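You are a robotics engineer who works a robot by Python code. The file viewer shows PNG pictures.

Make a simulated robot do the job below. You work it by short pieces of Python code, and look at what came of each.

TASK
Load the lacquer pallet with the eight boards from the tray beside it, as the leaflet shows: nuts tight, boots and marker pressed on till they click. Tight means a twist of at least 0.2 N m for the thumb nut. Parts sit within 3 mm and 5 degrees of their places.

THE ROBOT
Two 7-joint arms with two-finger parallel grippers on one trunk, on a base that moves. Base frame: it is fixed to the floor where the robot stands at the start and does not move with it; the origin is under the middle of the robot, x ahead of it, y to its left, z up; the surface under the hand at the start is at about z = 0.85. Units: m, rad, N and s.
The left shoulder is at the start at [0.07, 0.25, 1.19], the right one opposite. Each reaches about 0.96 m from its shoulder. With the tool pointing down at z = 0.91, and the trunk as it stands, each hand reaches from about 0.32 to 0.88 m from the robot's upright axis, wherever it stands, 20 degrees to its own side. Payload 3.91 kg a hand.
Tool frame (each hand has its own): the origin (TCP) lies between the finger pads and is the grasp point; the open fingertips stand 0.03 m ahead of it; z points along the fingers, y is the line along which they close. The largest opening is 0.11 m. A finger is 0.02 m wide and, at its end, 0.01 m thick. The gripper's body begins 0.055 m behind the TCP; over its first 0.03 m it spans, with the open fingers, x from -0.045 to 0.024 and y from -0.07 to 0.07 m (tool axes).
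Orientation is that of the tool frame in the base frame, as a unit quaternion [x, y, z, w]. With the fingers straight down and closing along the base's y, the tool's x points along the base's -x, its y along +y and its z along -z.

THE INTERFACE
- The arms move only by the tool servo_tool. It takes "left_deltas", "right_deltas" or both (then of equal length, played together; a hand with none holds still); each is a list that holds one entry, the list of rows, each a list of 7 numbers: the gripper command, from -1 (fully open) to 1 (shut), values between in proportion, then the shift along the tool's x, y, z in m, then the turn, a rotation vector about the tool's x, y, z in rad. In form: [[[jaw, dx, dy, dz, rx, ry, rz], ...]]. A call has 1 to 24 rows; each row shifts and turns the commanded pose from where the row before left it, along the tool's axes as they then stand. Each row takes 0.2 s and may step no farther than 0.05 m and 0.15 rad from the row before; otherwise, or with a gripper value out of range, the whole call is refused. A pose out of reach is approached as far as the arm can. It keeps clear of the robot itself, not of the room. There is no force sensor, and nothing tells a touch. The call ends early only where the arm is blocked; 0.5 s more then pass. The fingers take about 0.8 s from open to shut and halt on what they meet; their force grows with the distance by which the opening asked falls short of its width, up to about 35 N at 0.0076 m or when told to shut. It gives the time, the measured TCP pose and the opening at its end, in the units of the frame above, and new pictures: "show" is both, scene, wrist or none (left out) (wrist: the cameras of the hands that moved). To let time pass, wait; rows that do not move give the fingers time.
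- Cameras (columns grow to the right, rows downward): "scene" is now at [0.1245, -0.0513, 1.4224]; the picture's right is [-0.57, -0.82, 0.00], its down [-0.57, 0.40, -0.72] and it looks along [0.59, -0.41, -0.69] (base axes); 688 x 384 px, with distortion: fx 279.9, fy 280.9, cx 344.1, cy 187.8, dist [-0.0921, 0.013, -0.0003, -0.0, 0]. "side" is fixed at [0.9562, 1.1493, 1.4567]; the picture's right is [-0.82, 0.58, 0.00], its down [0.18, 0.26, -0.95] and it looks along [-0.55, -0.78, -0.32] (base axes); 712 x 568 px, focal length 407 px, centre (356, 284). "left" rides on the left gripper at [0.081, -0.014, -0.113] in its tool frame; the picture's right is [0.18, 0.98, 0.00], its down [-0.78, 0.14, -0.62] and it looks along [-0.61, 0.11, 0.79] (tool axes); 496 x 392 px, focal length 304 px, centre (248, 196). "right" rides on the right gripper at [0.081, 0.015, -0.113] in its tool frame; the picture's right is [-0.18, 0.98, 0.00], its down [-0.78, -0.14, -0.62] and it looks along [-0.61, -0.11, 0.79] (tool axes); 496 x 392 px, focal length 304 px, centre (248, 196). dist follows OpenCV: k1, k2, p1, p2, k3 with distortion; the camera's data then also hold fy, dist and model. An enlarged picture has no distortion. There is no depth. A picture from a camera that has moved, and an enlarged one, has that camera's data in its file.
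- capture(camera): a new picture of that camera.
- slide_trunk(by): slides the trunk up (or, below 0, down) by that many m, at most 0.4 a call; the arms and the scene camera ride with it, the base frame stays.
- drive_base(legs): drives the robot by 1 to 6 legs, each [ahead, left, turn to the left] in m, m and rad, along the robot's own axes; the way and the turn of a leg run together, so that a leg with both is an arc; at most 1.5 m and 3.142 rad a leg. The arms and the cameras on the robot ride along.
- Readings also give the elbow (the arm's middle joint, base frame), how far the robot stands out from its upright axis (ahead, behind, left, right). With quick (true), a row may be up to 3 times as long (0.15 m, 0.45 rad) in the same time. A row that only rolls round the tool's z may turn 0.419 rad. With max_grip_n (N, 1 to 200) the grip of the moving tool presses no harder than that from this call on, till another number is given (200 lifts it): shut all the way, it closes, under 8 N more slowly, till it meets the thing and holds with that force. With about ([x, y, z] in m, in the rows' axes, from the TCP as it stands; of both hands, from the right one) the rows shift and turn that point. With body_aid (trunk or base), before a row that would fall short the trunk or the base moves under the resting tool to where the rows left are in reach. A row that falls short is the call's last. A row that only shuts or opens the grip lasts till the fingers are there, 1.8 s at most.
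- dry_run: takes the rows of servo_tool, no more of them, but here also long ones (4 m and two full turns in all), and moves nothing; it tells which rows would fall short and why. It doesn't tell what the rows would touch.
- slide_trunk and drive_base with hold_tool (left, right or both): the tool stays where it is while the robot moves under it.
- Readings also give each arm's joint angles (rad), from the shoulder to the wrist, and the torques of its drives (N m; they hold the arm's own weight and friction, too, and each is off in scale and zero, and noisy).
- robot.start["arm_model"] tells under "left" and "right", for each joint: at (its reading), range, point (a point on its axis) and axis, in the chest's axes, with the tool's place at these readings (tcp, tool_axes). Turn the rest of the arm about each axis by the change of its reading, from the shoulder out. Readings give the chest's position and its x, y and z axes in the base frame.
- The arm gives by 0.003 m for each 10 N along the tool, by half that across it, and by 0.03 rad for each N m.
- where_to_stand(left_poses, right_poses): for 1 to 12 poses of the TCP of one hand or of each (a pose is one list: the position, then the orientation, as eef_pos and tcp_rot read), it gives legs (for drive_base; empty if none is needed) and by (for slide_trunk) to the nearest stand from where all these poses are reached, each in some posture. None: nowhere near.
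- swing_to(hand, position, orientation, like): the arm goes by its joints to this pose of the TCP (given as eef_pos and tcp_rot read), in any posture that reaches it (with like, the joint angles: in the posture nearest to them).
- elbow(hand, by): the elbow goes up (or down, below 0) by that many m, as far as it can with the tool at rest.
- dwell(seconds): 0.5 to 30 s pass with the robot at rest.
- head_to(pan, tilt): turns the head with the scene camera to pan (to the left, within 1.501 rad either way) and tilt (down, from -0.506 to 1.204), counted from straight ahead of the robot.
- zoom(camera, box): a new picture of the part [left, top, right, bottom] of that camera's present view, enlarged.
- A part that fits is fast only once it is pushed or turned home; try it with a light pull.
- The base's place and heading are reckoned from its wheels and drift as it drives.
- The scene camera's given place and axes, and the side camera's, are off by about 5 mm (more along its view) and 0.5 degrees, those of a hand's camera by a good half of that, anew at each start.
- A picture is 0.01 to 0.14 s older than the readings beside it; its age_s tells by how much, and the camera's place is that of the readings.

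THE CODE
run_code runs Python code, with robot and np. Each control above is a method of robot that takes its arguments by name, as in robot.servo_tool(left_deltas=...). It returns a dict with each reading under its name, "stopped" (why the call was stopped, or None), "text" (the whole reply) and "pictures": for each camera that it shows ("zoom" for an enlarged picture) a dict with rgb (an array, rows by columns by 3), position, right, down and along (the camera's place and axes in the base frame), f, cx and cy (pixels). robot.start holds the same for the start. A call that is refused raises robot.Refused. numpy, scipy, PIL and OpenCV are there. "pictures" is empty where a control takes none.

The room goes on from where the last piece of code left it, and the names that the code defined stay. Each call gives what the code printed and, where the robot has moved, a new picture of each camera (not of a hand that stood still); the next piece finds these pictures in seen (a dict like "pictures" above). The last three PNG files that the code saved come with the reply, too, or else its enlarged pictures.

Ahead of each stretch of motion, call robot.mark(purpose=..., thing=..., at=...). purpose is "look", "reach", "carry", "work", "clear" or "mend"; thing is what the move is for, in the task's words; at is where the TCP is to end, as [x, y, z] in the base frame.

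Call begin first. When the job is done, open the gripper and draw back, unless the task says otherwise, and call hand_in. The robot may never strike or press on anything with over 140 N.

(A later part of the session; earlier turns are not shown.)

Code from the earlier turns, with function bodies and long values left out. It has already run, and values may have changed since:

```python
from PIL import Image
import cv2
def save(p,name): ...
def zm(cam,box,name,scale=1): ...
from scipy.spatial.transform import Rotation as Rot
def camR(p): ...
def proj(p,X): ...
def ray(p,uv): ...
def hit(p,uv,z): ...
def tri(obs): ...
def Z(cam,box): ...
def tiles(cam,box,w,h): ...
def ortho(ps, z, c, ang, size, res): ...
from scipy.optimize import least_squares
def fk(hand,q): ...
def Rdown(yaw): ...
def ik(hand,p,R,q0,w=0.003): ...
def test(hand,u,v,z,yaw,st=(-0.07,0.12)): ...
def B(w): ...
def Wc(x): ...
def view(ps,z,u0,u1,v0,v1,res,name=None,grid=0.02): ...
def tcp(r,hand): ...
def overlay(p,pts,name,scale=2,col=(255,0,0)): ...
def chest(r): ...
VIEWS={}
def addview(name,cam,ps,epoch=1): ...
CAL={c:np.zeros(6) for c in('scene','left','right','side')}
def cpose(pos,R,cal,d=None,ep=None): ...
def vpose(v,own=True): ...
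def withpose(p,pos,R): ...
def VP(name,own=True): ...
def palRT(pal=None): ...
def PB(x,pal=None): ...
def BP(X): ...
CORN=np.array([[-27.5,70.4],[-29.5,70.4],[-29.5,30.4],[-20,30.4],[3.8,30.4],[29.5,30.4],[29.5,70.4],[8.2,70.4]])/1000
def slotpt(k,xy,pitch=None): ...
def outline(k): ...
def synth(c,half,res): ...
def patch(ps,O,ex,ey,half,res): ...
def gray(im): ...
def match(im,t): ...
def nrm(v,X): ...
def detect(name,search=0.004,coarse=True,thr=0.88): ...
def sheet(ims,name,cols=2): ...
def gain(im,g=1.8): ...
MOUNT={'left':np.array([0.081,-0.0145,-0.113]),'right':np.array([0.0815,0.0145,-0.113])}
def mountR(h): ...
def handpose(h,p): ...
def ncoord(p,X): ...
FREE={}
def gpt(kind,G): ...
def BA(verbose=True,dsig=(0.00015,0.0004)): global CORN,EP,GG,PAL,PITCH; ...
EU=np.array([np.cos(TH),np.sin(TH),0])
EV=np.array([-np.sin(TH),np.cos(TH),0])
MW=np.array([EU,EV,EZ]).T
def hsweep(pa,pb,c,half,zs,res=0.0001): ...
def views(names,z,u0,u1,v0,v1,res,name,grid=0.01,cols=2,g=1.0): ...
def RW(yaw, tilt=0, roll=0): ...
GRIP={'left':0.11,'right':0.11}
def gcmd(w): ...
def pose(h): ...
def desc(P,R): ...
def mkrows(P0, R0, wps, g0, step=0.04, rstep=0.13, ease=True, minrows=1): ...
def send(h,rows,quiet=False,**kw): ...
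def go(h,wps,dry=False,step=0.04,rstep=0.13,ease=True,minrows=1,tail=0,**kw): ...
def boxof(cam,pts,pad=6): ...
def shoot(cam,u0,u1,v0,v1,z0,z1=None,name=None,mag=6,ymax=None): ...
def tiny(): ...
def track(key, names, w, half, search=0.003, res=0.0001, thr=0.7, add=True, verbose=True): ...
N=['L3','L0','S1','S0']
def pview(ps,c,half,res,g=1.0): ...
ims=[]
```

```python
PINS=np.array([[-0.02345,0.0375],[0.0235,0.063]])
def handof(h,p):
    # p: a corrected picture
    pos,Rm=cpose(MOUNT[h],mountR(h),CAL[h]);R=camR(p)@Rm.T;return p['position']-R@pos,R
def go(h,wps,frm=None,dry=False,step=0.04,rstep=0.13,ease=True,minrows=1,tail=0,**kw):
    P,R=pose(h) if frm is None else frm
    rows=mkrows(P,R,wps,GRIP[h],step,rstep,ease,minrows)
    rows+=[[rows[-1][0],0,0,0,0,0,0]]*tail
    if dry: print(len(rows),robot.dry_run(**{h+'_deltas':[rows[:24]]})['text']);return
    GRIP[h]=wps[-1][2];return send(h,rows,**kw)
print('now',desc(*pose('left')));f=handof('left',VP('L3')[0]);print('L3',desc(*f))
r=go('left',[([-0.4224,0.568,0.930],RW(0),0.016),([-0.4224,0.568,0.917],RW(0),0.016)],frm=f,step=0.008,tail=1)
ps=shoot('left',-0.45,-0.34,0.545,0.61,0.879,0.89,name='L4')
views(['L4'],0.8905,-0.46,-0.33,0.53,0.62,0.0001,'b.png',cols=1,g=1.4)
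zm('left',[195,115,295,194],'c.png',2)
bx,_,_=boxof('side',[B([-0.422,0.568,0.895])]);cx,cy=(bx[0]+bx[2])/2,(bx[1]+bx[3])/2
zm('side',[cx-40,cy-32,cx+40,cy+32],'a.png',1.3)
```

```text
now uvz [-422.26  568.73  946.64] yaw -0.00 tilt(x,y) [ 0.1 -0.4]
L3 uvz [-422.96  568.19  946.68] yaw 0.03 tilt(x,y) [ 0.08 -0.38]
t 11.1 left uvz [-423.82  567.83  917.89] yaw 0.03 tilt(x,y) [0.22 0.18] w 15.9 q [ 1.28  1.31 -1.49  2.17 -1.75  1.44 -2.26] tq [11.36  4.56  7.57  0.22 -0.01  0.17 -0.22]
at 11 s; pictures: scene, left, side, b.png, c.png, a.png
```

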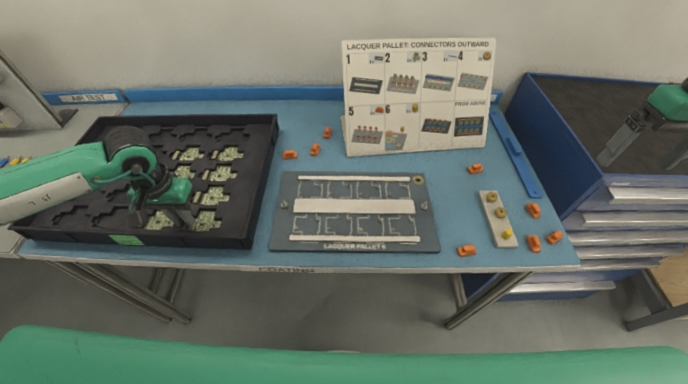

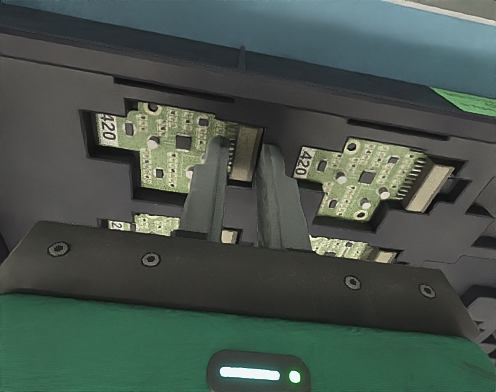

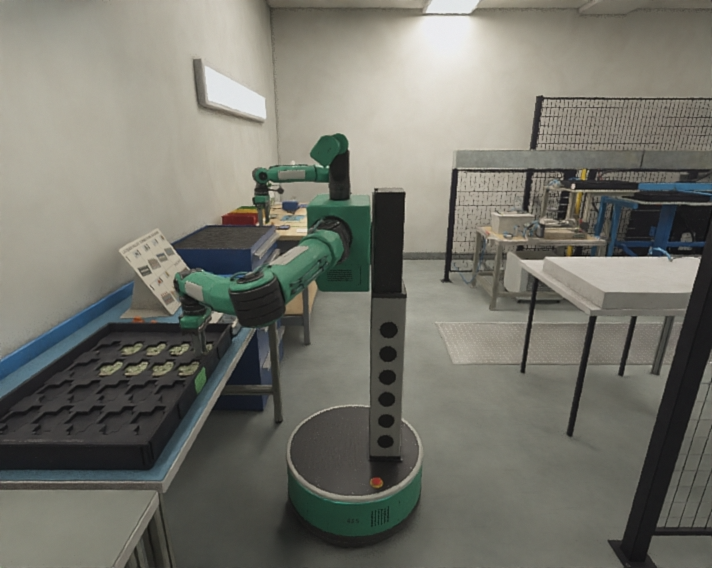

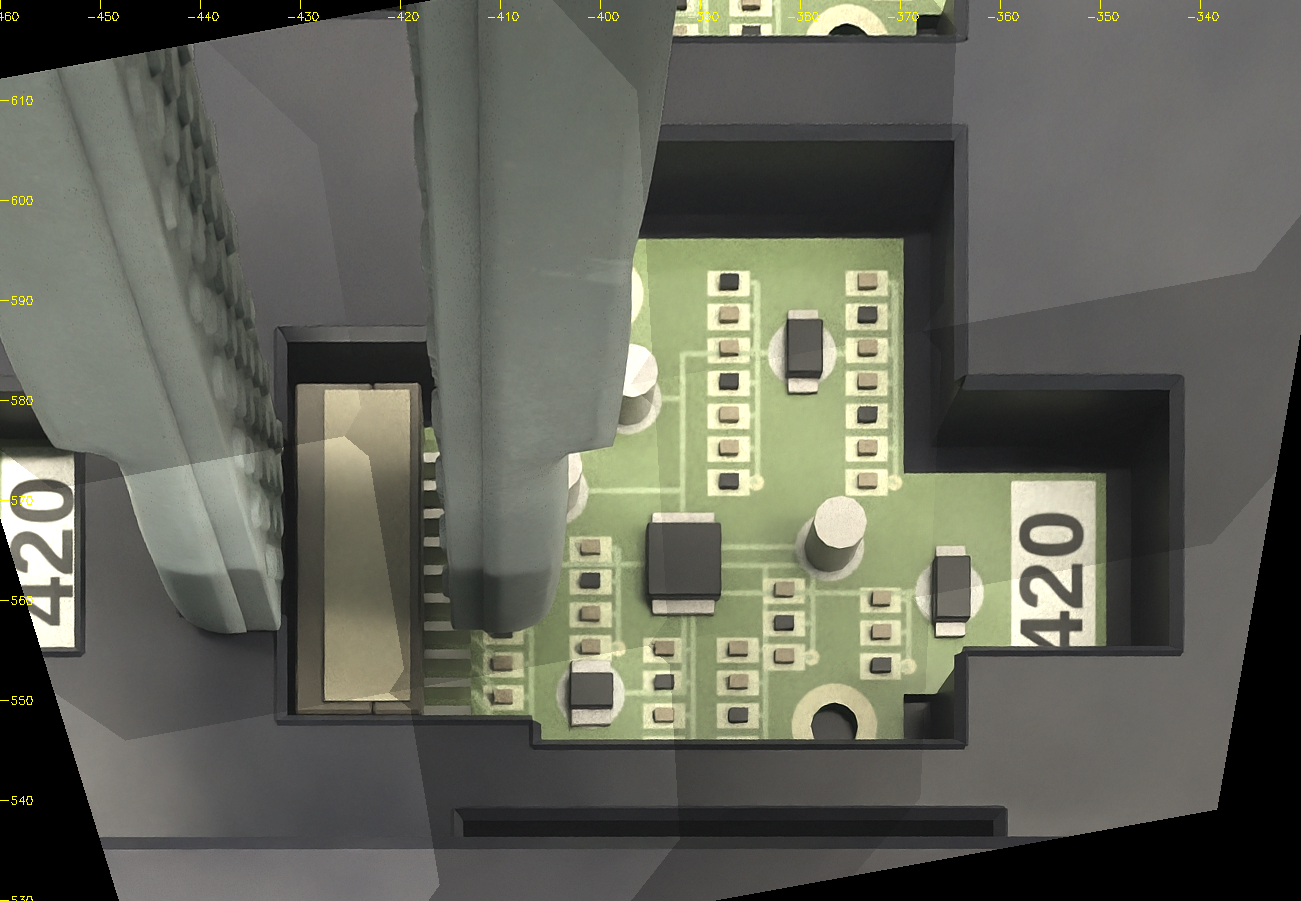

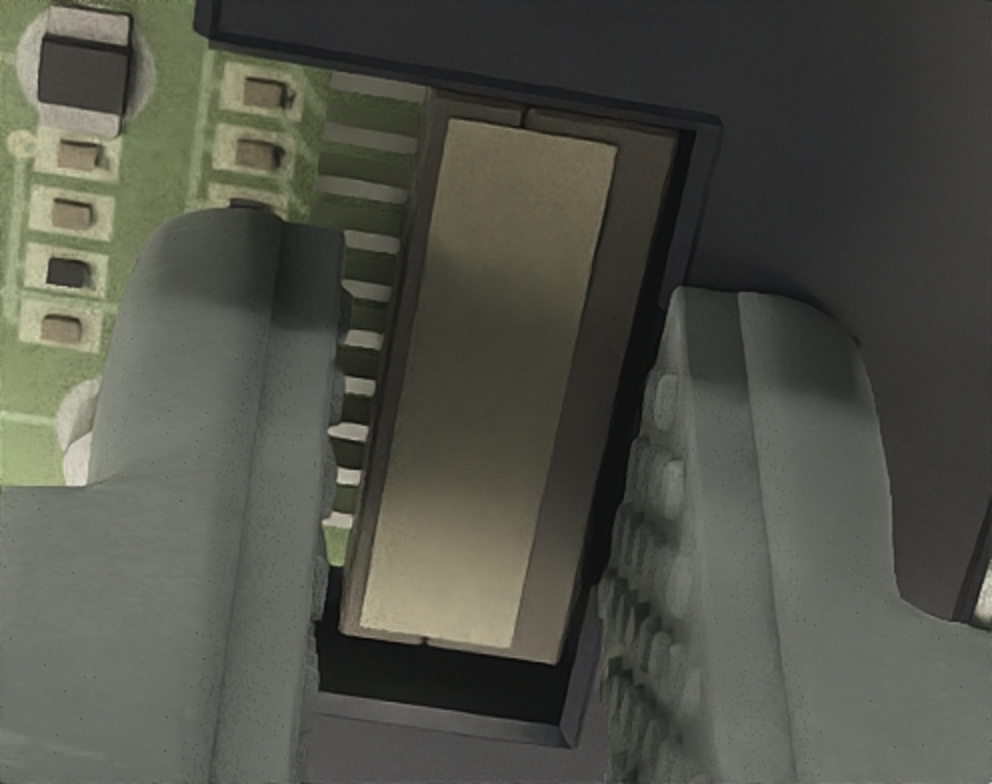

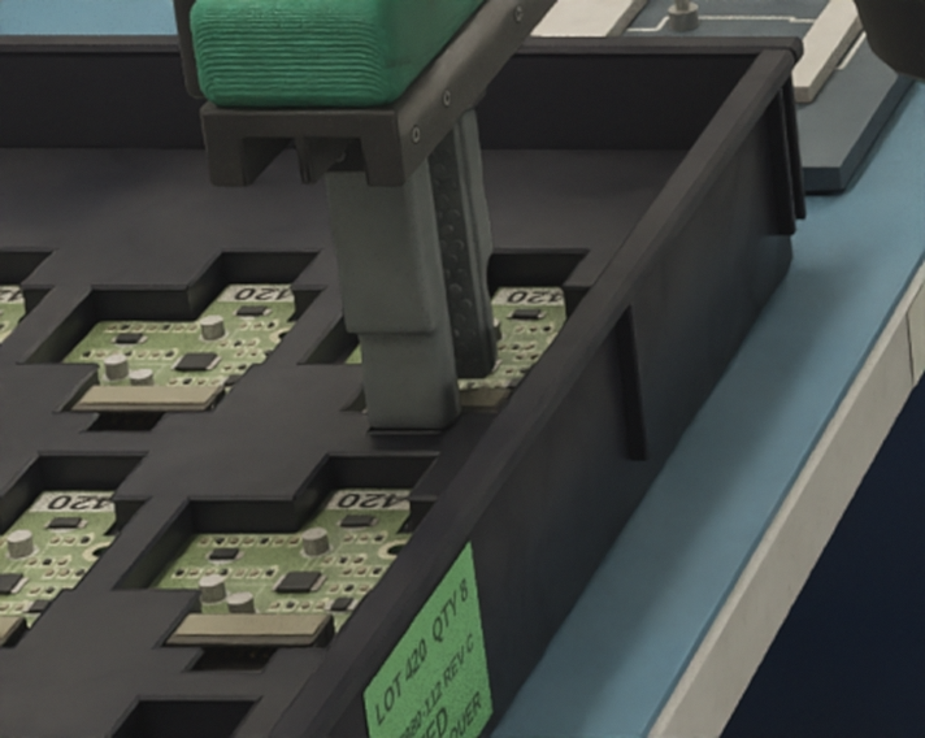

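```python
N=['L3','L4']
for j,(w,hf) in enumerate((([-0.3488,0.568],(0.004,0.005)),([-0.3836,0.597],(0.003,0.004)),([-0.3685,0.597],(0.003,0.004)),([-0.3685,0.581],(0.003,0.004)),([-0.3988,0.569],(0.003,0.004)),([-0.3905,0.558],(0.003,0.004)),([-0.3672,0.565],(0.003,0.003)),([-0.3835,0.581],(0.003,0.004)))):
    track(('c0',j) if 0 else ('t',j),N+['L0','S1'],[w[0],w[1],0.879],hf,thr=0.8,verbose=False)
track(('t','cap'),N+['L0','S1'],[-0.4230,0.5825,0.8905],(0.004,0.002),thr=0.75)
track(('t','cap2'),N+['L0','S1'],[-0.4230,0.5525,0.8905],(0.004,0.0015),thr=0.75)
track(('t','foam'),N+['L0','S1'],[-0.3405,0.5565,0.890],(0.002,0.0015),thr=0.7)
track(('t','foam2'),N+['L0','S1'],[-0.4305,0.5885,0.890],(0.002,0.002),thr=0.7)
BA(dsig=(0.0008,0.001));print({k:(Wc(v)*1000).round(2) for k,v in FREE.items() if k[0]=='t'})
for n in N: print(desc(*handof('left',VP(n)[0])))
views(N,0.889,-0.45,-0.39,0.54,0.60,0.0001,'a.png',g=1.5)
```

```text
('t', 'cap') [-424.09  584.54  886.73] [('L3', 1, 0.82), ('L4', 0.99, 0.73), ('L0', 0.98, 0.05), ('S1', 0.97, 0.17)]
('t', 'cap2') [-421.2   540.23  920.84] [('L3', 1, 0.5), ('L4', 0.97, 0.43)]
('t', 'foam') [-335.27  562.42  876.75] [('L3', 1, 0.4), ('L4', 0.98, 0.36)]
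('t', 'foam2') no match
S0 57 rms mm 0.062 d [-0.4726  0.3402  0.1329] [ 0.0003  0.0058 -0.0156]
R0 35 rms mm 0.039 d [ 1.1916  0.0241 -0.4954] [-0.0137 -0.0115  0.006 ]
L0 32 rms mm 0.029 d [-0.5307 -0.3692 -0.0477] [-0.0035  0.0016 -0.0104]
S1 63 rms mm 0.063 d [ 0.4212 -0.3239 -0.1194] [-0.0039 -0.006   0.0152]
L1 28 rms mm 0.038 d [-0.4908  0.2055  0.7369] [0.009  0.0041 0.0191]
L2 30 rms mm 0.037 d [ 0.0381 -0.3004 -0.1148] [ 0.0035 -0.0085 -0.0522]
L2t 3 rms mm 0.024 d [ 0.2244 -0.1509  0.0152] [ 0.0024  0.0006 -0.0132]
L3 17 rms mm 0.054 d [ 0.0007  1.1863 -0.0613] [ 0.0775 -0.027   0.0839]
L4 11 rms mm 0.038 d [-0.1993 -0.4033 -0.0012] [-0.0697  0.0414 -0.053 ]
gripper res [0.4964 0.4561 0.1346 0.87   0.2664 0.1217 0.3569 0.2012 0.1408 0.2799 0.2615 0.1442 0.0882 0.1296 0.2306 0.1315]
scene [ 1.1113 -2.0137 -5.108 ] [ 0.1779  0.3173 -0.2668] sd [1.0544 1.1169 1.4661] [0.0822 0.0776 0.056 ]
left [ 1.9976 -1.4452  0.5692] [0.2073 0.0571 0.0986] sd [0.131  0.3219 1.1821] [0.0781 0.0461 0.0289]
right [0.3201 1.408  1.9665] [-0.0172  0.0106 -0.0383] sd [0.1559 0.3346 1.1746] [0.0851 0.0536 0.0285]
side [-0. -0.  0.] [ 0.  0. -0.] sd [6. 6. 6.] [0.5157 0.5157 0.5157]
EP [-0.0007 -0.0018  0.0093] PAL [-39.117  637.7955 858.8663] [ 0.032   0.0025 -0.0002] sd [0.4954 0.7676 1.273  0.8779 0.8791 0.6654] pitch 74.06675443943489 [0.1315] 
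G [  9.9041  55.7528  29.9827  23.1908  45.9121  25.211  -64.0606]
{('t', 0): array([-349.32,  568.31,  878.03]), ('t', 1): array([-384.26,  597.39,  878.06]), ('t', 2): array([-369.35,  596.7 ,  879.09]), ('t', 3): array([-369.09,  581.35,  878.04]), ('t', 4): array([-399.51,  569.33,  877.93]), ('t', 5): array([-391.18,  558.29,  877.92]), ('t', 6): array([-367.77,  565.32,  877.94]), ('t', 7): array([-384.15,  581.33,  878.02]), ('t', 'cap'): array([-423.99,  584.24,  887.06]), ('t', 'cap2'): array([-421.04,  539.99,  921.34]), ('t', 'foam'): array([-340.46,  557.29,  887.77])}
uvz [-423.51  568.    946.57] yaw 0.08 tilt(x,y) [ 0.02 -0.38]
uvz [-423.14  567.92  917.88] yaw -0.03 tilt(x,y) [0.3  0.17]
at 11 s; pictures: a.png
```

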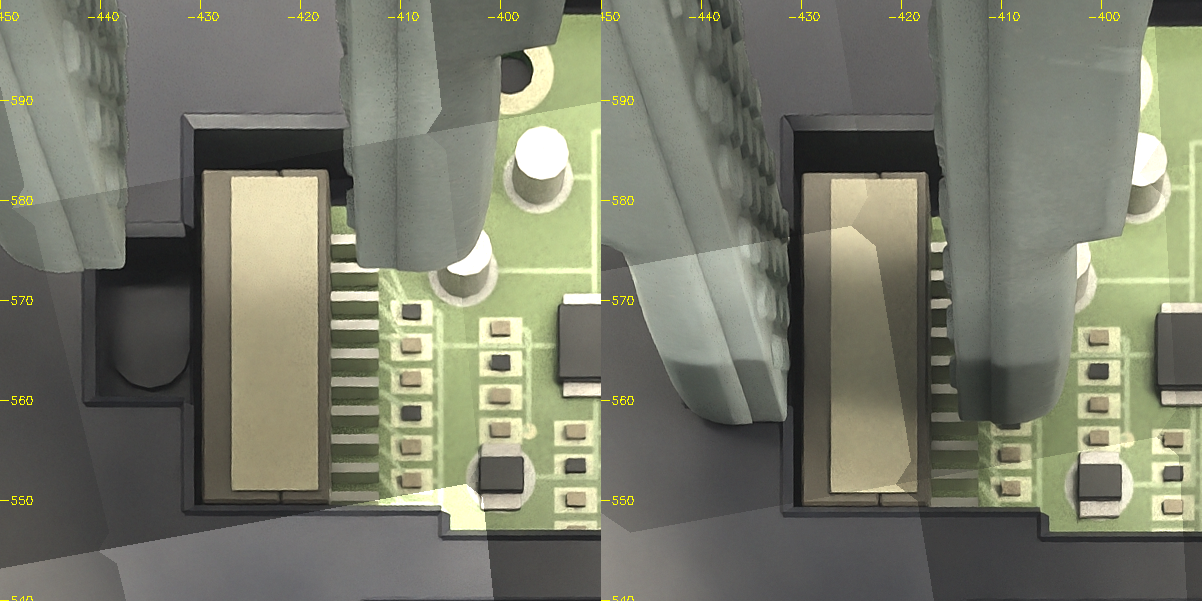

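```python
def drop(key):
    FREE.pop(key,None)
    for v in VIEWS.values(): v['obs'].pop(key,None)
drop(('t','cap2'));drop(('t',2))
def rel(h,d,w=None,n=1,rot=(0,0,0),tail=0,**kw):
    # d: bench shift in m; rot: bench rotation vector in deg
    P,R=pose(h);w=GRIP[h] if w is None else w
    rv=R.T@B(np.radians(rot))/n;dd=B(d)/n;rows=[];Rc=R.copy()
    for i in range(n):
        rows.append([gcmd(w)]+[float(x) for x in Rc.T@dd]+[float(x) for x in rv]);Rc=Rc@Rot.from_rotvec(rv).as_matrix()
    rows+=[[gcmd(w),0,0,0,0,0,0]]*tail;GRIP[h]=w
    return send(h,rows,**kw)
r=rel('left',[0,0,-0.004],n=2,tail=1)
ps=shoot('left',-0.45,-0.34,0.545,0.61,0.879,0.89,name='L5')
views(['L4','L5'],0.878,-0.45,-0.37,0.54,0.60,0.0001,'a.png',g=1.5)
zm('side',[cx-40,cy-32,cx+40,cy+32],'b.png',1.3)
```

```text
t 11.9 left uvz [-422.74  568.22  917.55] yaw -0.00 tilt(x,y) [-0.3   0.09] w 15.8 q [ 1.27  1.31 -1.49  2.17 -1.75  1.44 -2.26] tq [ 7.2   3.03  4.08 -1.17 -0.35 -0.23 -0.26]
at 12 s; pictures: scene, side, a.png, b.png
```

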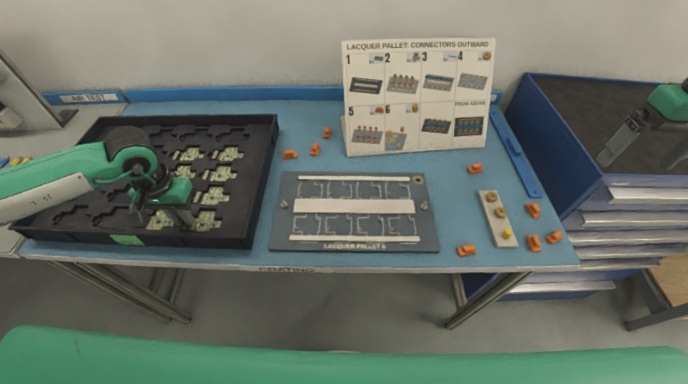

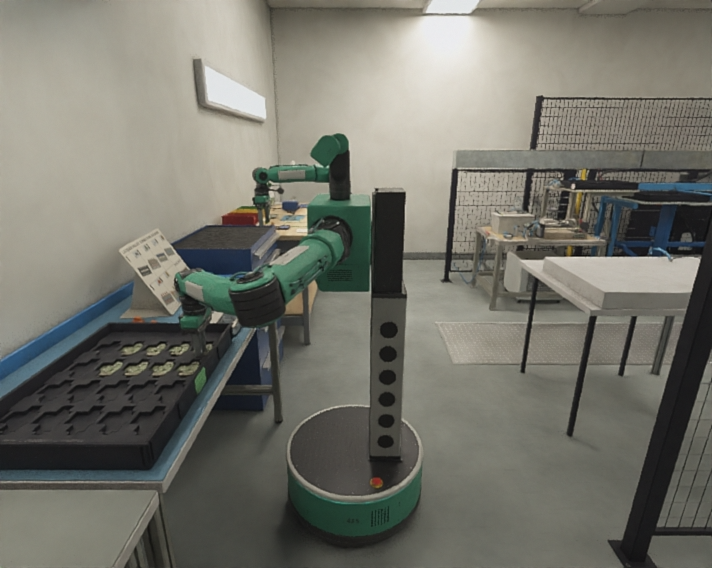

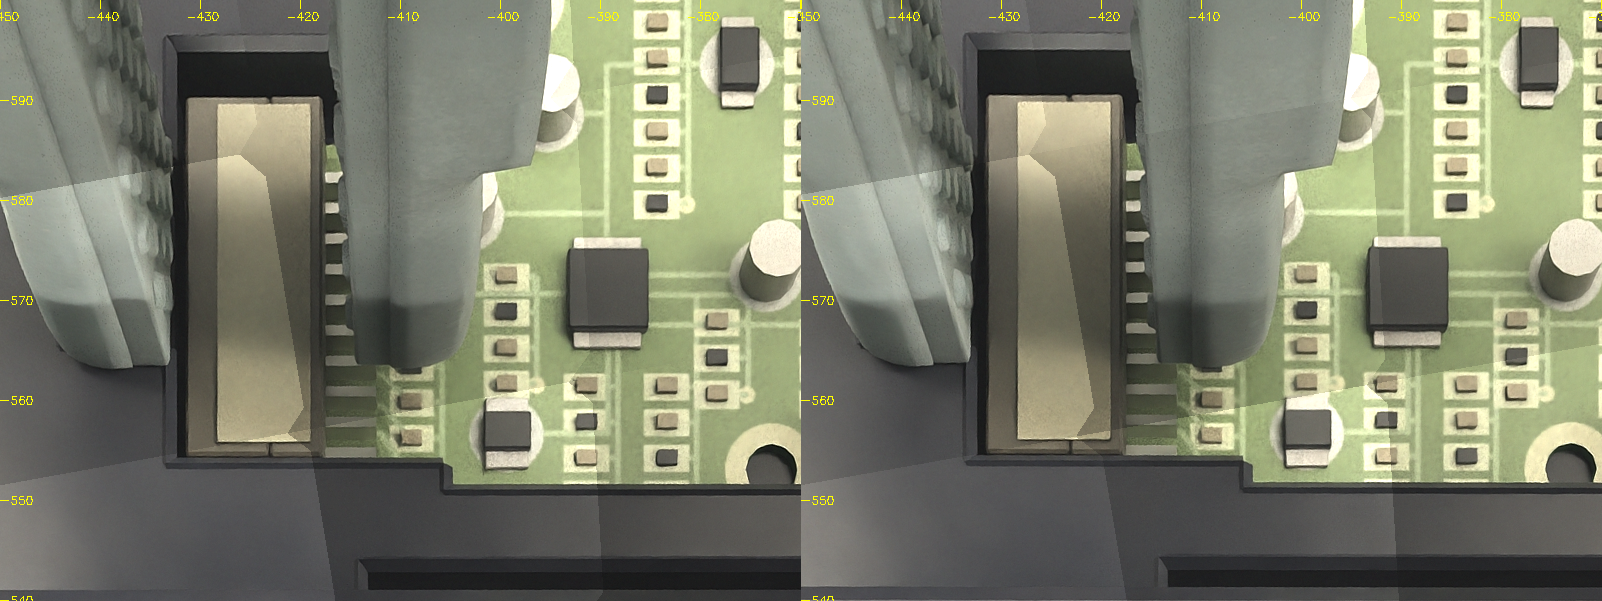

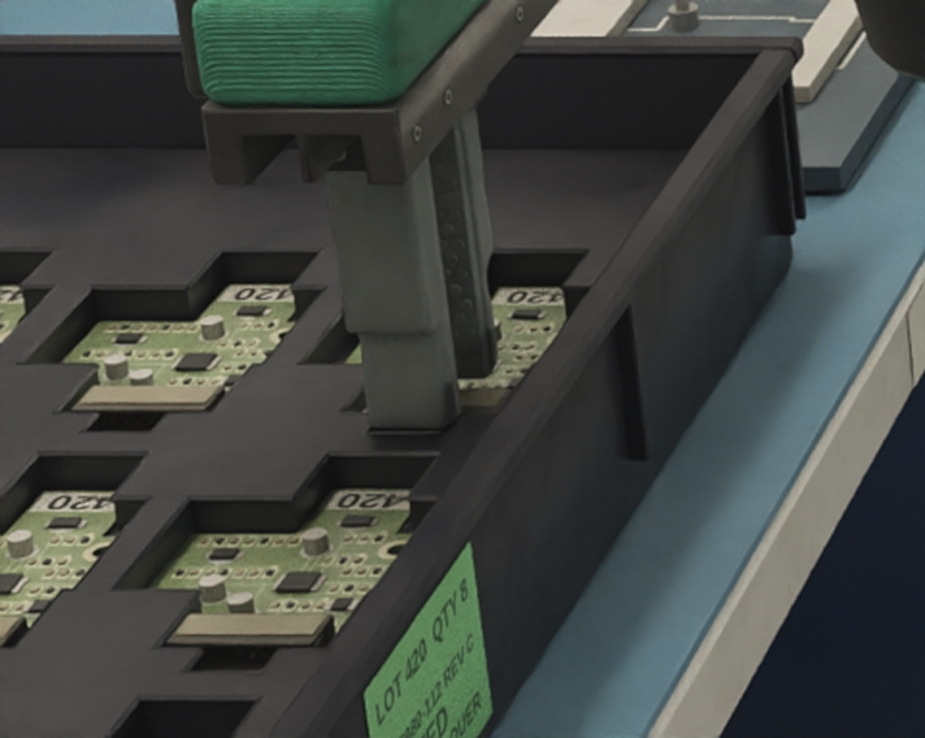

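```python
TILT=30;CP=np.array([-0.0099,0,0.030])
def atpt(C,R,pt=CP): return Wc(B(C)-R@pt)
P,R=handof('left',VP('L4')[0])
ims=[gain(patch(VP('L4'),P+R@[0.0099,0,0.018],R[:,1],-R[:,2],(0.025,0.016),0.00005),1.8)]
im=ims[0]
for y in(-0.018,-0.008,0.008,0.018): x=int(round((y+0.025)/0.00005));cv2.line(im,(x,0),(x,im.shape[0]),(255,0,0),1)
cv2.line(im,(0,560),(1000,560),(255,0,0),1);Image.fromarray(im).save('a.png')
Rg=RW(0,TILT)
wps=[([-0.4235,0.568,0.929],RW(0,3),0.015),(atpt([-0.4237,0.5714,0.897],Rg),Rg,0.0145)]
go('left',wps,dry=True)
robot.mark(purpose="mend",thing="first board in the tray (lean the hand to fit the notch)",at=list(B(wps[-1][0])))
r=go('left',wps,step=0.012,tail=1);print(wps[-1][0])
ps=shoot('left',-0.45,-0.34,0.545,0.61,0.879,0.89,name='L6')
views(['L6'],0.8875,-0.46,-0.33,0.53,0.62,0.0001,'b.png',cols=1,g=1.4)
```

```text
6 every row is in reach
t 13.6 left uvz [-424.98  576.24  923.33] yaw 0.14 tilt(x,y) [ 0.41 30.05] w 15.3 q [ 1.35  1.12 -1.55  1.84 -1.35  1.8  -2.37] tq [17.34  2.97  8.84 -0.03  0.25  0.25 -0.24]
[-0.4237  0.5778  0.9279]
at 14 s; pictures: scene, left, side, a.png, b.png
```

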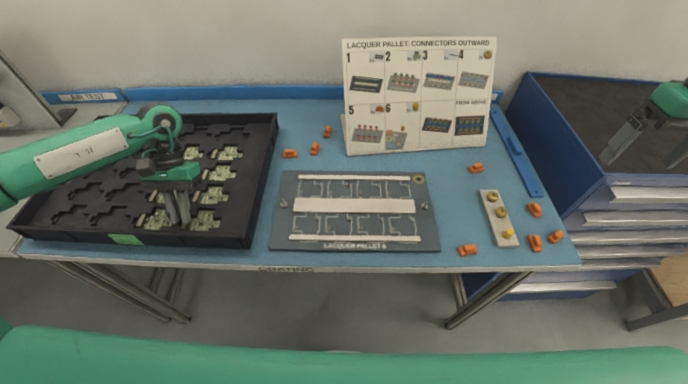

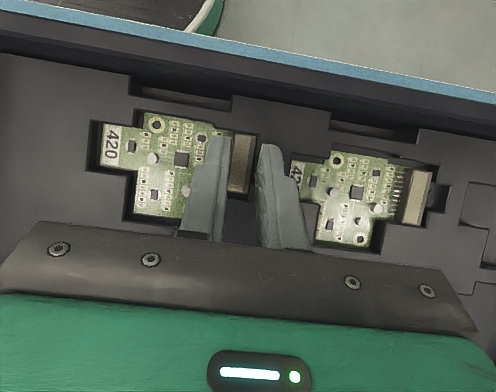

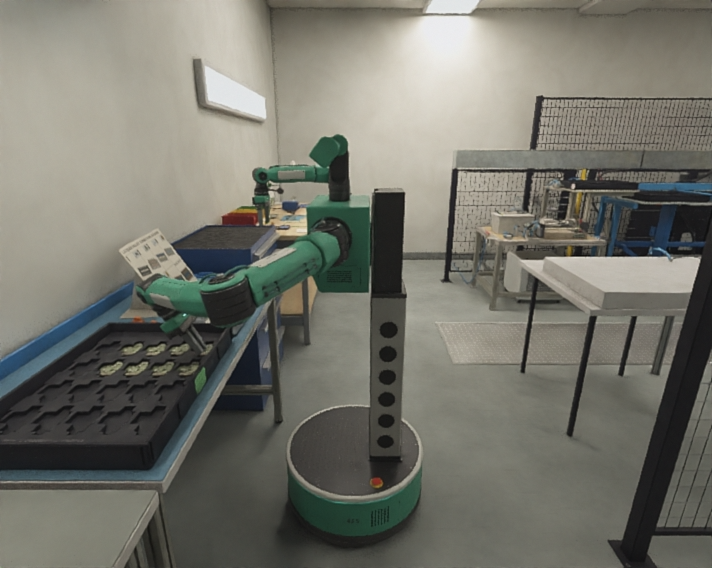

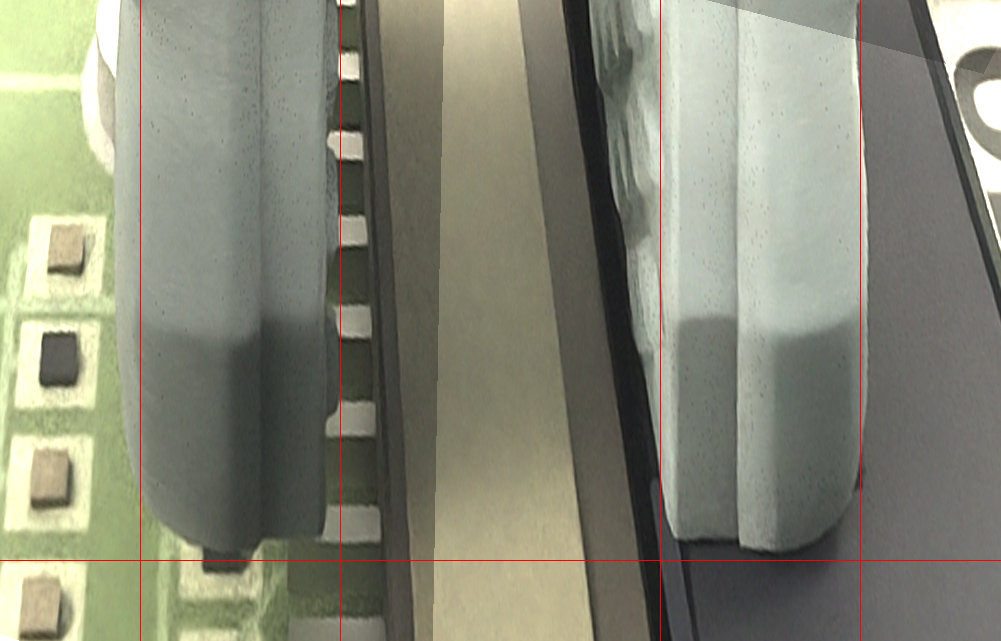

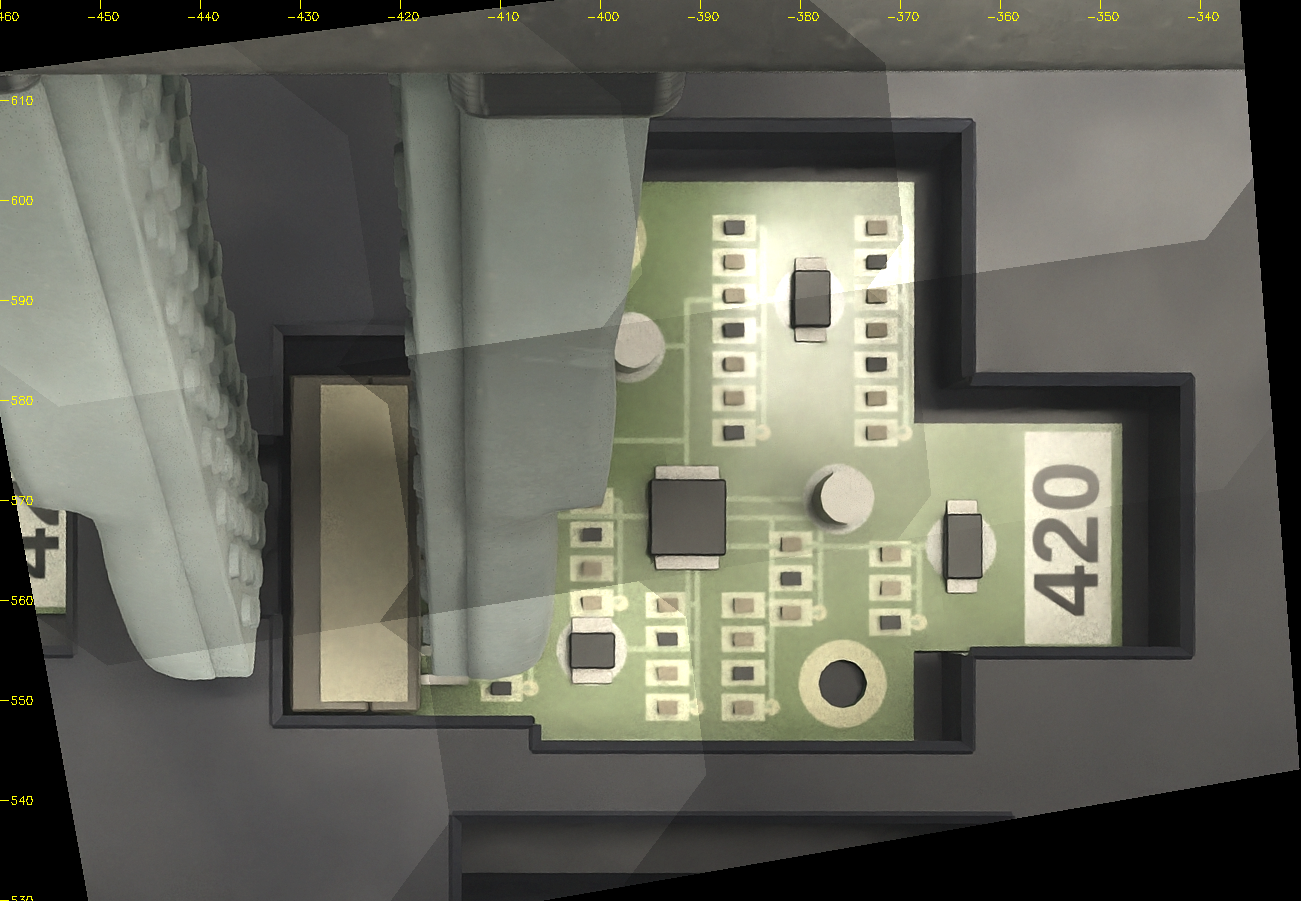

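```python
def tie(key,name,ref,half,search=0.003,thr=0.8):
    X=FREE[key];t=gray(patch(VP(ref),X,EU,EV,half,0.0001));im=gray(patch(VP(name),X,EU,EV,(half[0]+search,half[1]+search),0.0001));o,s=match(im,t)
    if s>thr: VIEWS[name]['obs'][key]=nrm(VIEWS[name],X+0.0001*(o[0]*EU+o[1]*EV))
    return round(s,2)
print([tie(k,'L6','L3',(0.003,0.004)) for k in FREE if k[0]=='t' and isinstance(k[1],int)],tie(('t','cap'),'L6','L3',(0.003,0.002)),tie(('t','foam'),'L6','L3',(0.002,0.0015),thr=0.7))
BA(dsig=(0.0008,0.0007));print({k:(Wc(v)*1000).round(2) for k,v in FREE.items() if k[0]=='t'})
print(desc(*handof('left',VP('L6')[0])))
views(['L6'],0.878,-0.44,-0.34,0.54,0.61,0.0001,'a.png',cols=1,g=1.0)
views(['L6'],0.878,-0.56,-0.45,0.54,0.615,0.0001,'b.png',cols=1,g=1.0)
print(robot.servo_tool.__doc__ if 0 else '')
```

```text
[0.97, 0.76, 0.72, 0.76, 0.89, 0.84, 0.74] 0.97 0.97
S0 57 rms mm 0.061 d [-0.4438  0.1738  0.1744] [-0.0007  0.0024 -0.0138]
R0 35 rms mm 0.039 d [ 1.1713 -0.0653 -0.4366] [-0.0094 -0.0069  0.0071]
L0 32 rms mm 0.031 d [-0.5484 -0.1101  0.0228] [ 0.003  -0.0005 -0.006 ]
S1 63 rms mm 0.064 d [ 0.3786 -0.1535 -0.1302] [-0.0004 -0.0029  0.0135]
L1 28 rms mm 0.038 d [-0.6297  0.3544  0.7662] [0.0064 0.0039 0.0188]
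L2 30 rms mm 0.037 d [-0.069  -0.0967 -0.1004] [ 0.0072 -0.0052 -0.0487]
L2t 3 rms mm 0.023 d [ 0.1623 -0.0183  0.0142] [ 0.0028  0.001  -0.0043]
L3 15 rms mm 0.009 d [0.0271 1.9456 0.0724] [-0.0018  0.0107  0.0295]
L4 9 rms mm 0.009 d [-0.4542 -0.3649 -0.0962] [ 0.003  -0.0005 -0.0121]
L6 5 rms mm 0.011 d [ 0.5692 -1.1923 -0.2289] [-0.0078 -0.005   0.0068]
gripper res [0.48   0.4538 0.1304 0.8616 0.3183 0.1159 0.3639 0.2155 0.1291 0.2857 0.2653 0.1375 0.1081 0.1186 0.2428 0.1047]
scene [ 1.2543 -2.182  -6.3563] [ 0.172   0.3119 -0.268 ] sd [1.0244 1.0957 1.3752] [0.0751 0.069  0.0451]
left [ 2.007  -1.2659 -0.3997] [0.2148 0.06   0.0981] sd [0.1201 0.2994 1.0804] [0.0737 0.042  0.0275]
right [0.3095 1.5961 1.0031] [-0.0127  0.015  -0.0419] sd [0.1452 0.3113 1.0738] [0.081  0.0498 0.0274]
side [ 0.  0. -0.] [ 0. -0. -0.] sd [6. 6. 6.] [0.5157 0.5157 0.5157]
EP [-0.0008 -0.0014  0.0093] PAL [-39.132  637.1229 859.5778] [ 0.0356 -0.0022  0.002 ] sd [0.4803 0.6598 1.1841 0.7546 0.8635 0.6346] pitch 74.10458321894085 [0.1258] 
G [  9.9587  56.068   29.9303  23.329   46.1608  25.3475 -64.6687]
{('t', 0): array([-349.46,  567.54,  878.85]), ('t', 1): array([-384.41,  596.65,  878.87]), ('t', 3): array([-369.24,  580.59,  878.85]), ('t', 4): array([-399.67,  568.56,  878.77]), ('t', 5): array([-391.34,  557.48,  878.84]), ('t', 6): array([-367.93,  564.54,  878.81]), ('t', 7): array([-384.3 ,  580.58,  878.84]), ('t', 'cap'): array([-424.15,  583.54,  887.82]), ('t', 'foam'): array([-340.47,  556.67,  888.31])}
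uvz [-424.31  577.41  923.1 ] yaw 0.15 tilt(x,y) [ 0.41 30.04]
at 14 s; pictures: a.png, b.png
```

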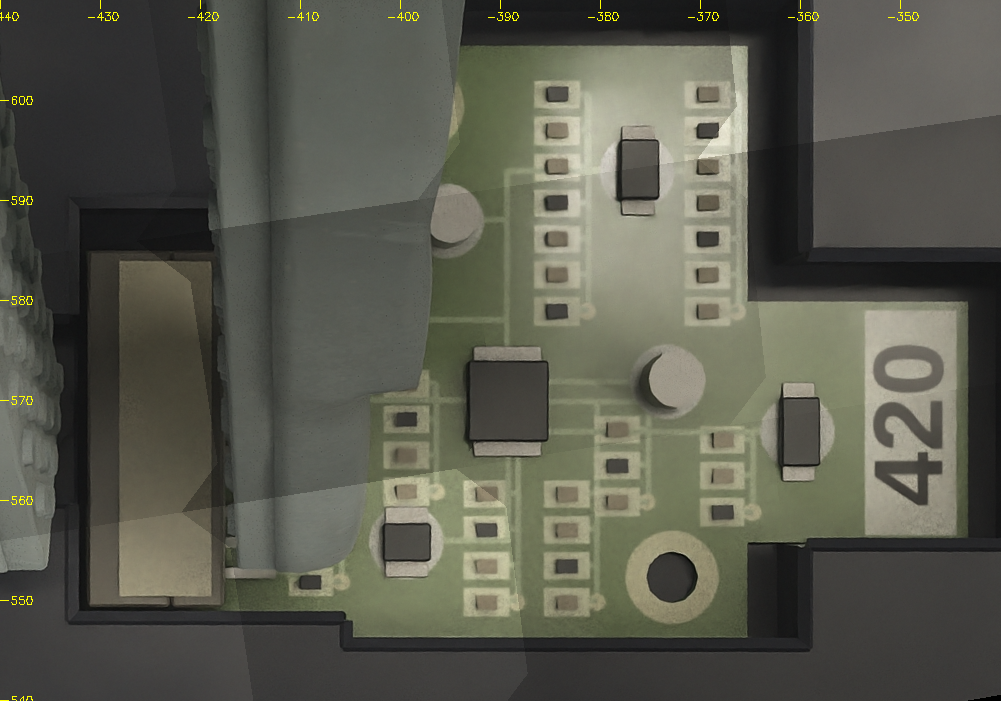

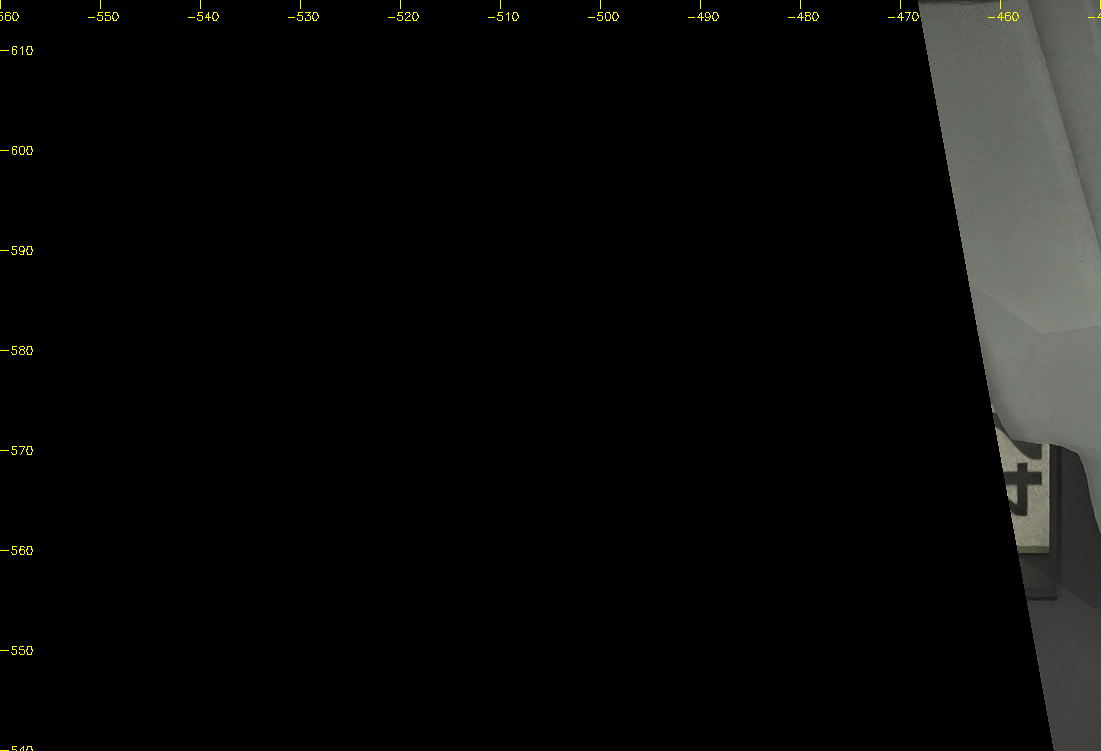

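```python
VIEWS['L6']['ps']=VIEWS['L6']['ps']+tiles('left',[295,140,460,265],83,66)
def Rz(a): return Rot.from_euler('z',a,degrees=True).as_matrix()
RTRAY=MW@Rz(90)   # board axes in the tray: x=+v, y=-u
ZB=0.87883
TB0=(RTRAY.copy(),B([-0.33549,0.5758,ZB]))
FEAT=[(-0.0235,0.0375),(-0.004,0.0135),(-0.014,0.0135),(-0.012,0.0325),(-0.009,0.0425),(-0.02,0.0475),(-0.019,0.056),(-0.011,0.064),(0.005,0.049),(0.015,0.049),(0.023,0.049),(0.005,0.0335),(0.015,0.0335),(0.023,0.0335),(-0.009,0.024)]
def btemps(ps,T,feat): return [gray(patch(ps,T[1]+T[0]@[x,y,0],T[0][:,0],T[0][:,1],(0.0042,0.0036),0.0001)) for x,y in feat]
def hp(g): return g-cv2.GaussianBlur(g,(0,0),12)
TEMPS=[(f,t) for f,t in zip(FEAT,btemps(VP('L6'),TB0,FEAT))]
def fitboard(ps,T,search=0.004,flat=False,thr=0.6,verbose=True,fixz=False):
    R,t=T[0].copy(),T[1].copy();R0,t0=R.copy(),t.copy();cam=ps[0];C,Rc=cam['position'],camR(cam)
    for it,se in enumerate((search,0.0015,0.0008)):
        P3=[];ob=[];offs=[]
        for (x,y),tm in TEMPS:
            O=t+R@[x,y,0];im=patch(ps,O,R[:,0],R[:,1],(0.0042+se,0.0036+se),0.0001)
            if im.max()==0: continue
            o,s=match(hp(gray(im)),hp(tm))
            if s>thr: P3.append([x,y,0]);c=(O+R[:,:2]@o*0.0001-C)@Rc;ob.append(c[:2]/c[2]);offs.append(o*0.1)
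        if len(P3)<4: print('board fit failed',len(P3));return None
        P3=np.array(P3);ob=np.array(ob);offs=np.array(offs)
        if it==0:
            k=np.linalg.norm(offs-np.median(offs,0),axis=1)<1.5;P3=P3[k];ob=ob[k]
        ctr=np.array([0,0.04,0])
        def mk(x): Rn=R0@Rot.from_rotvec(x[3:]).as_matrix();return Rn,t0+R0@ctr+x[:3]-Rn@ctr
        def f(x):
            Rn,tn=mk(x);c=(P3@Rn.T+tn-C)@Rc
            return np.r_[(c[:,:2]/c[:,2:]-ob).ravel()/0.0003,x[3:5]/(0.0005 if flat else 0.03),x[2]/(0.0002 if fixz else 0.01)]
        s=least_squares(f,np.zeros(6),loss='soft_l1',x_scale=1e-3);R,t=mk(s.x)
    if verbose: print('board n',len(P3),'res %.2f'%np.sqrt(np.median(s.fun[:-3]**2)),'origin',(Wc(t)*1000).round(2),'euler',Rot.from_matrix(MW.T@R).as_euler('ZYX',degrees=True).round(2))
    return R,t
T1=fitboard(VP('L6'),(RTRAY,B([-0.4455,0.5795,ZB])),flat=True)
T1b=fitboard(VP('L3'),T1,flat=True);T0b=fitboard(VP('L3'),TB0,flat=True);T0c=fitboard(VP('L4'),TB0)
def bview(ps,T,z=0,res=0.0001,g=1.0):
    im=gain(patch(ps,T[1]+T[0]@[0,0.052,z],T[0][:,0],T[0][:,1],(0.034,0.052),res),g)
    for x,y in PINS: cv2.circle(im,(int(round((x+0.034)/res*8)),int(round((0.104-y)/res*8))),int(0.0025/res*8),(255,0,0),1,cv2.LINE_AA,3)
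    return im
sheet([bview(VP('L6'),T1),bview(VP('L6'),T1,0.009)],'a.png')
TRAY={}
for c in range(2):
    for k in range(4):
        TRAY[c,k]=fitboard(VP('S1'),(RTRAY,B([-0.3345-0.1115*c,0.5775+0.072*k,ZB])),flat=True,fixz=True,thr=0.5)
```

```text
board n 11 res 0.30 origin [-445.09  579.68  878.69] euler [89.94  0.   -0.  ]
board n 13 res 0.22 origin [-445.13  579.56  878.97] euler [90.04  0.   -0.  ]
board n 15 res 0.14 origin [-335.51  575.76  878.93] euler [90. -0. -0.]
board n 15 res 0.22 origin [-335.51  575.75  879.06] euler [89.98 -0.16 -0.19]
board n 13 res 0.12 origin [-335.44  575.83  878.83] euler [90.04 -0.   -0.  ]
board n 13 res 0.28 origin [-334.11  649.66  878.83] euler [90.14 -0.    0.  ]
board n 9 res 0.26 origin [-335.31  720.94  878.84] euler [89.96  0.    0.  ]
board n 11 res 0.32 origin [-332.9   794.81  878.84] euler [90.09 -0.    0.  ]
board n 11 res 0.09 origin [-445.19  579.61  878.84] euler [90.06 -0.   -0.  ]
board n 12 res 0.33 origin [-446.52  650.35  878.84] euler [90.09 -0.    0.  ]
board n 10 res 0.24 origin [-446.28  721.64  878.83] euler [90.04 -0.   -0.  ]
board n 8 res 0.32 origin [-446.61  792.19  878.83] euler [89.92 -0.   -0.  ]
at 14 s; pictures: a.png
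```

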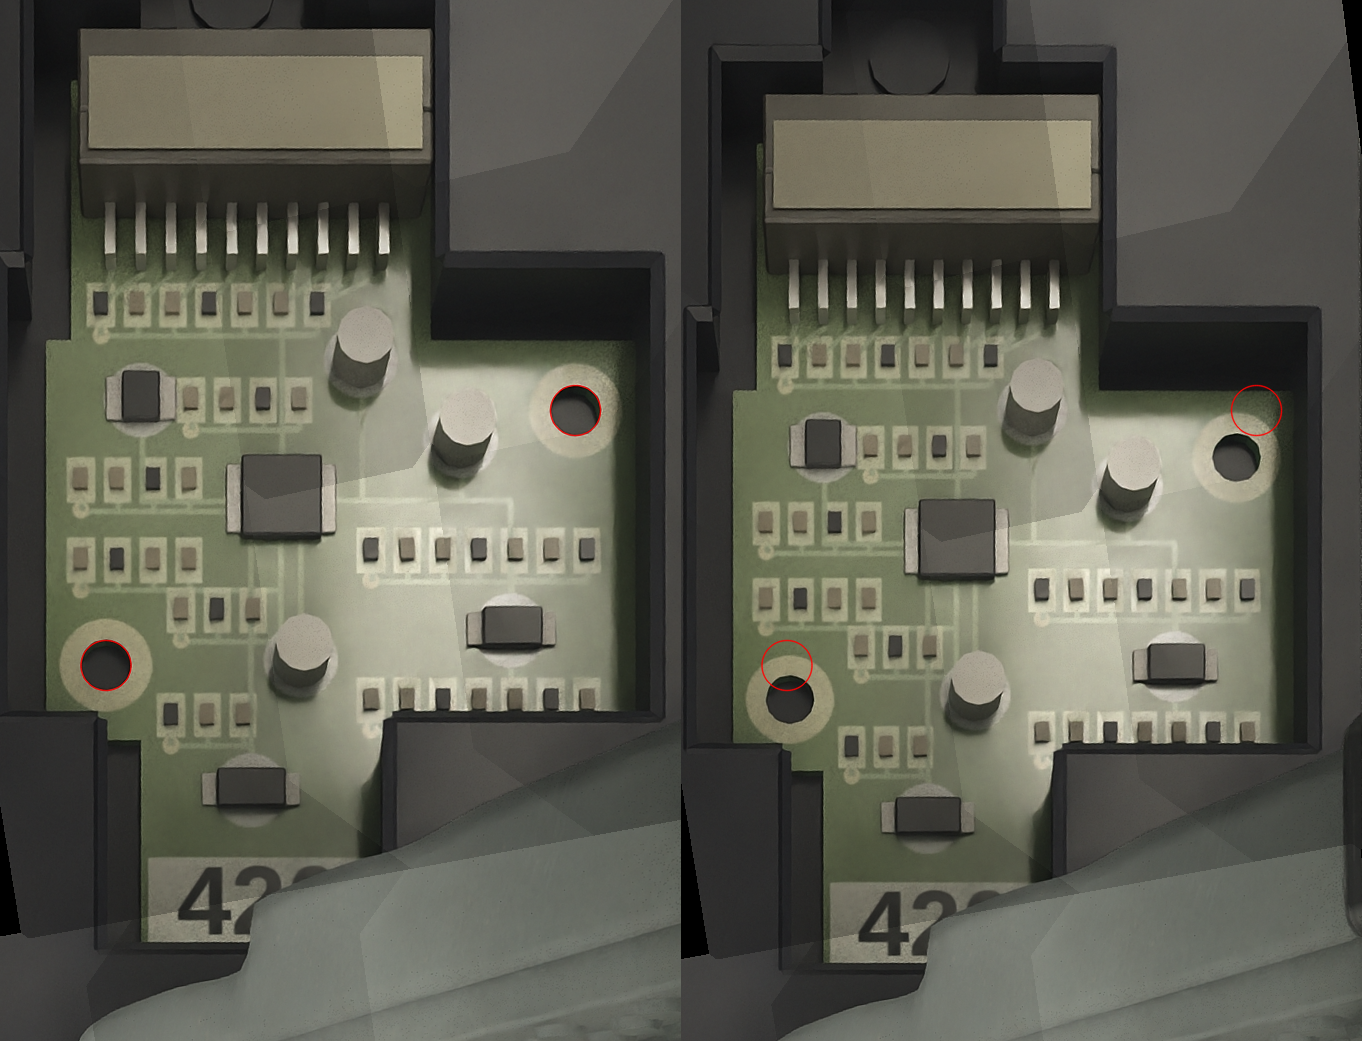

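```python
def notchx(c,k): return (0.56875+0.072*k)-Wc(TRAY[c,k][1])[1]
def graspose(T,c,k,yaw,depth,w):
    by=Rot.from_matrix(MW.T@T[0]).as_euler('ZYX',degrees=True)[0]-90
    R=RW(yaw+by,TILT);s=1 if yaw==0 else -1
    C=T[1]+T[0]@[notchx(c,k)+s*0.003,0.0951-w/2,0.0093-depth]
    return Wc(C-R@CP),R
def lookboard(T,name=None,flat=True,search=0.004,**kw):
    pts=np.array([T[1]+T[0]@[x,y,0] for x in(-0.03,0.03) for y in(0.008,0.072)]);w=Wc(pts)
    ps=shoot('left',w[:,0].min(),w[:,0].max(),w[:,1].min(),w[:,1].max(),w[:,2].mean(),name=name,mag=5)
    T2=fitboard(ps,T,flat=flat,search=search,**kw);f=handof('left',ps[0])
    if T2 is not None:
        C=T2[0].T@(f[0]+f[1]@CP-T2[1]);print('  corner in board frame',(C*1000).round(2),'hand rot',Rot.from_matrix(T2[0].T@f[1]).as_euler('ZYX',degrees=True).round(2))
    return T2,f,ps
T,f,ps=lookboard(TRAY[0,0])
w=0.0153
p1,Rg=graspose(T,0,0,0,-0.002,w);p2,_=graspose(T,0,0,0,0.0055,w)
print('want',(np.array([notchx(0,0)+0.003,0.0951-w/2,0.0093-0.0055])*1000).round(2))
robot.mark(purpose="reach",thing="first board's connector",at=list(B(p2)))
r=go('left',[(p1,Rg,0.0145),(p2,Rg,0.0145)],frm=f,step=0.003,tail=1)
T,f,ps=lookboard(T)
zm('left',[195,115,295,194],'c.png',2);zm('side',[cx-40,cy-32,cx+40,cy+32],'b.png',1.3)
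```

```text
board n 15 res 0.20 origin [-336.11  574.59  878.97] euler [89.95 -0.   -0.  ]
  corner in board frame [-4.87 88.63 13.43] hand rot [ 179.95  -30.05 -179.52]
want [-4.08 87.45  3.8 ]
t 14.9 left uvz [-424.48  578.38  911.77] yaw 0.06 tilt(x,y) [-0.06 29.94] w 15.3 q [ 1.33  1.11 -1.56  1.83 -1.37  1.79 -2.38] tq [16.67  2.98  8.89 -0.08  0.23  0.3  -0.28]
board n 15 res 0.22 origin [-335.75  574.94  878.22] euler [89.88 -0.   -0.  ]
  corner in board frame [-3.13 88.76  2.61] hand rot [-179.78  -29.95  179.93]
at 15 s; pictures: scene, left, side, c.png, b.png
```

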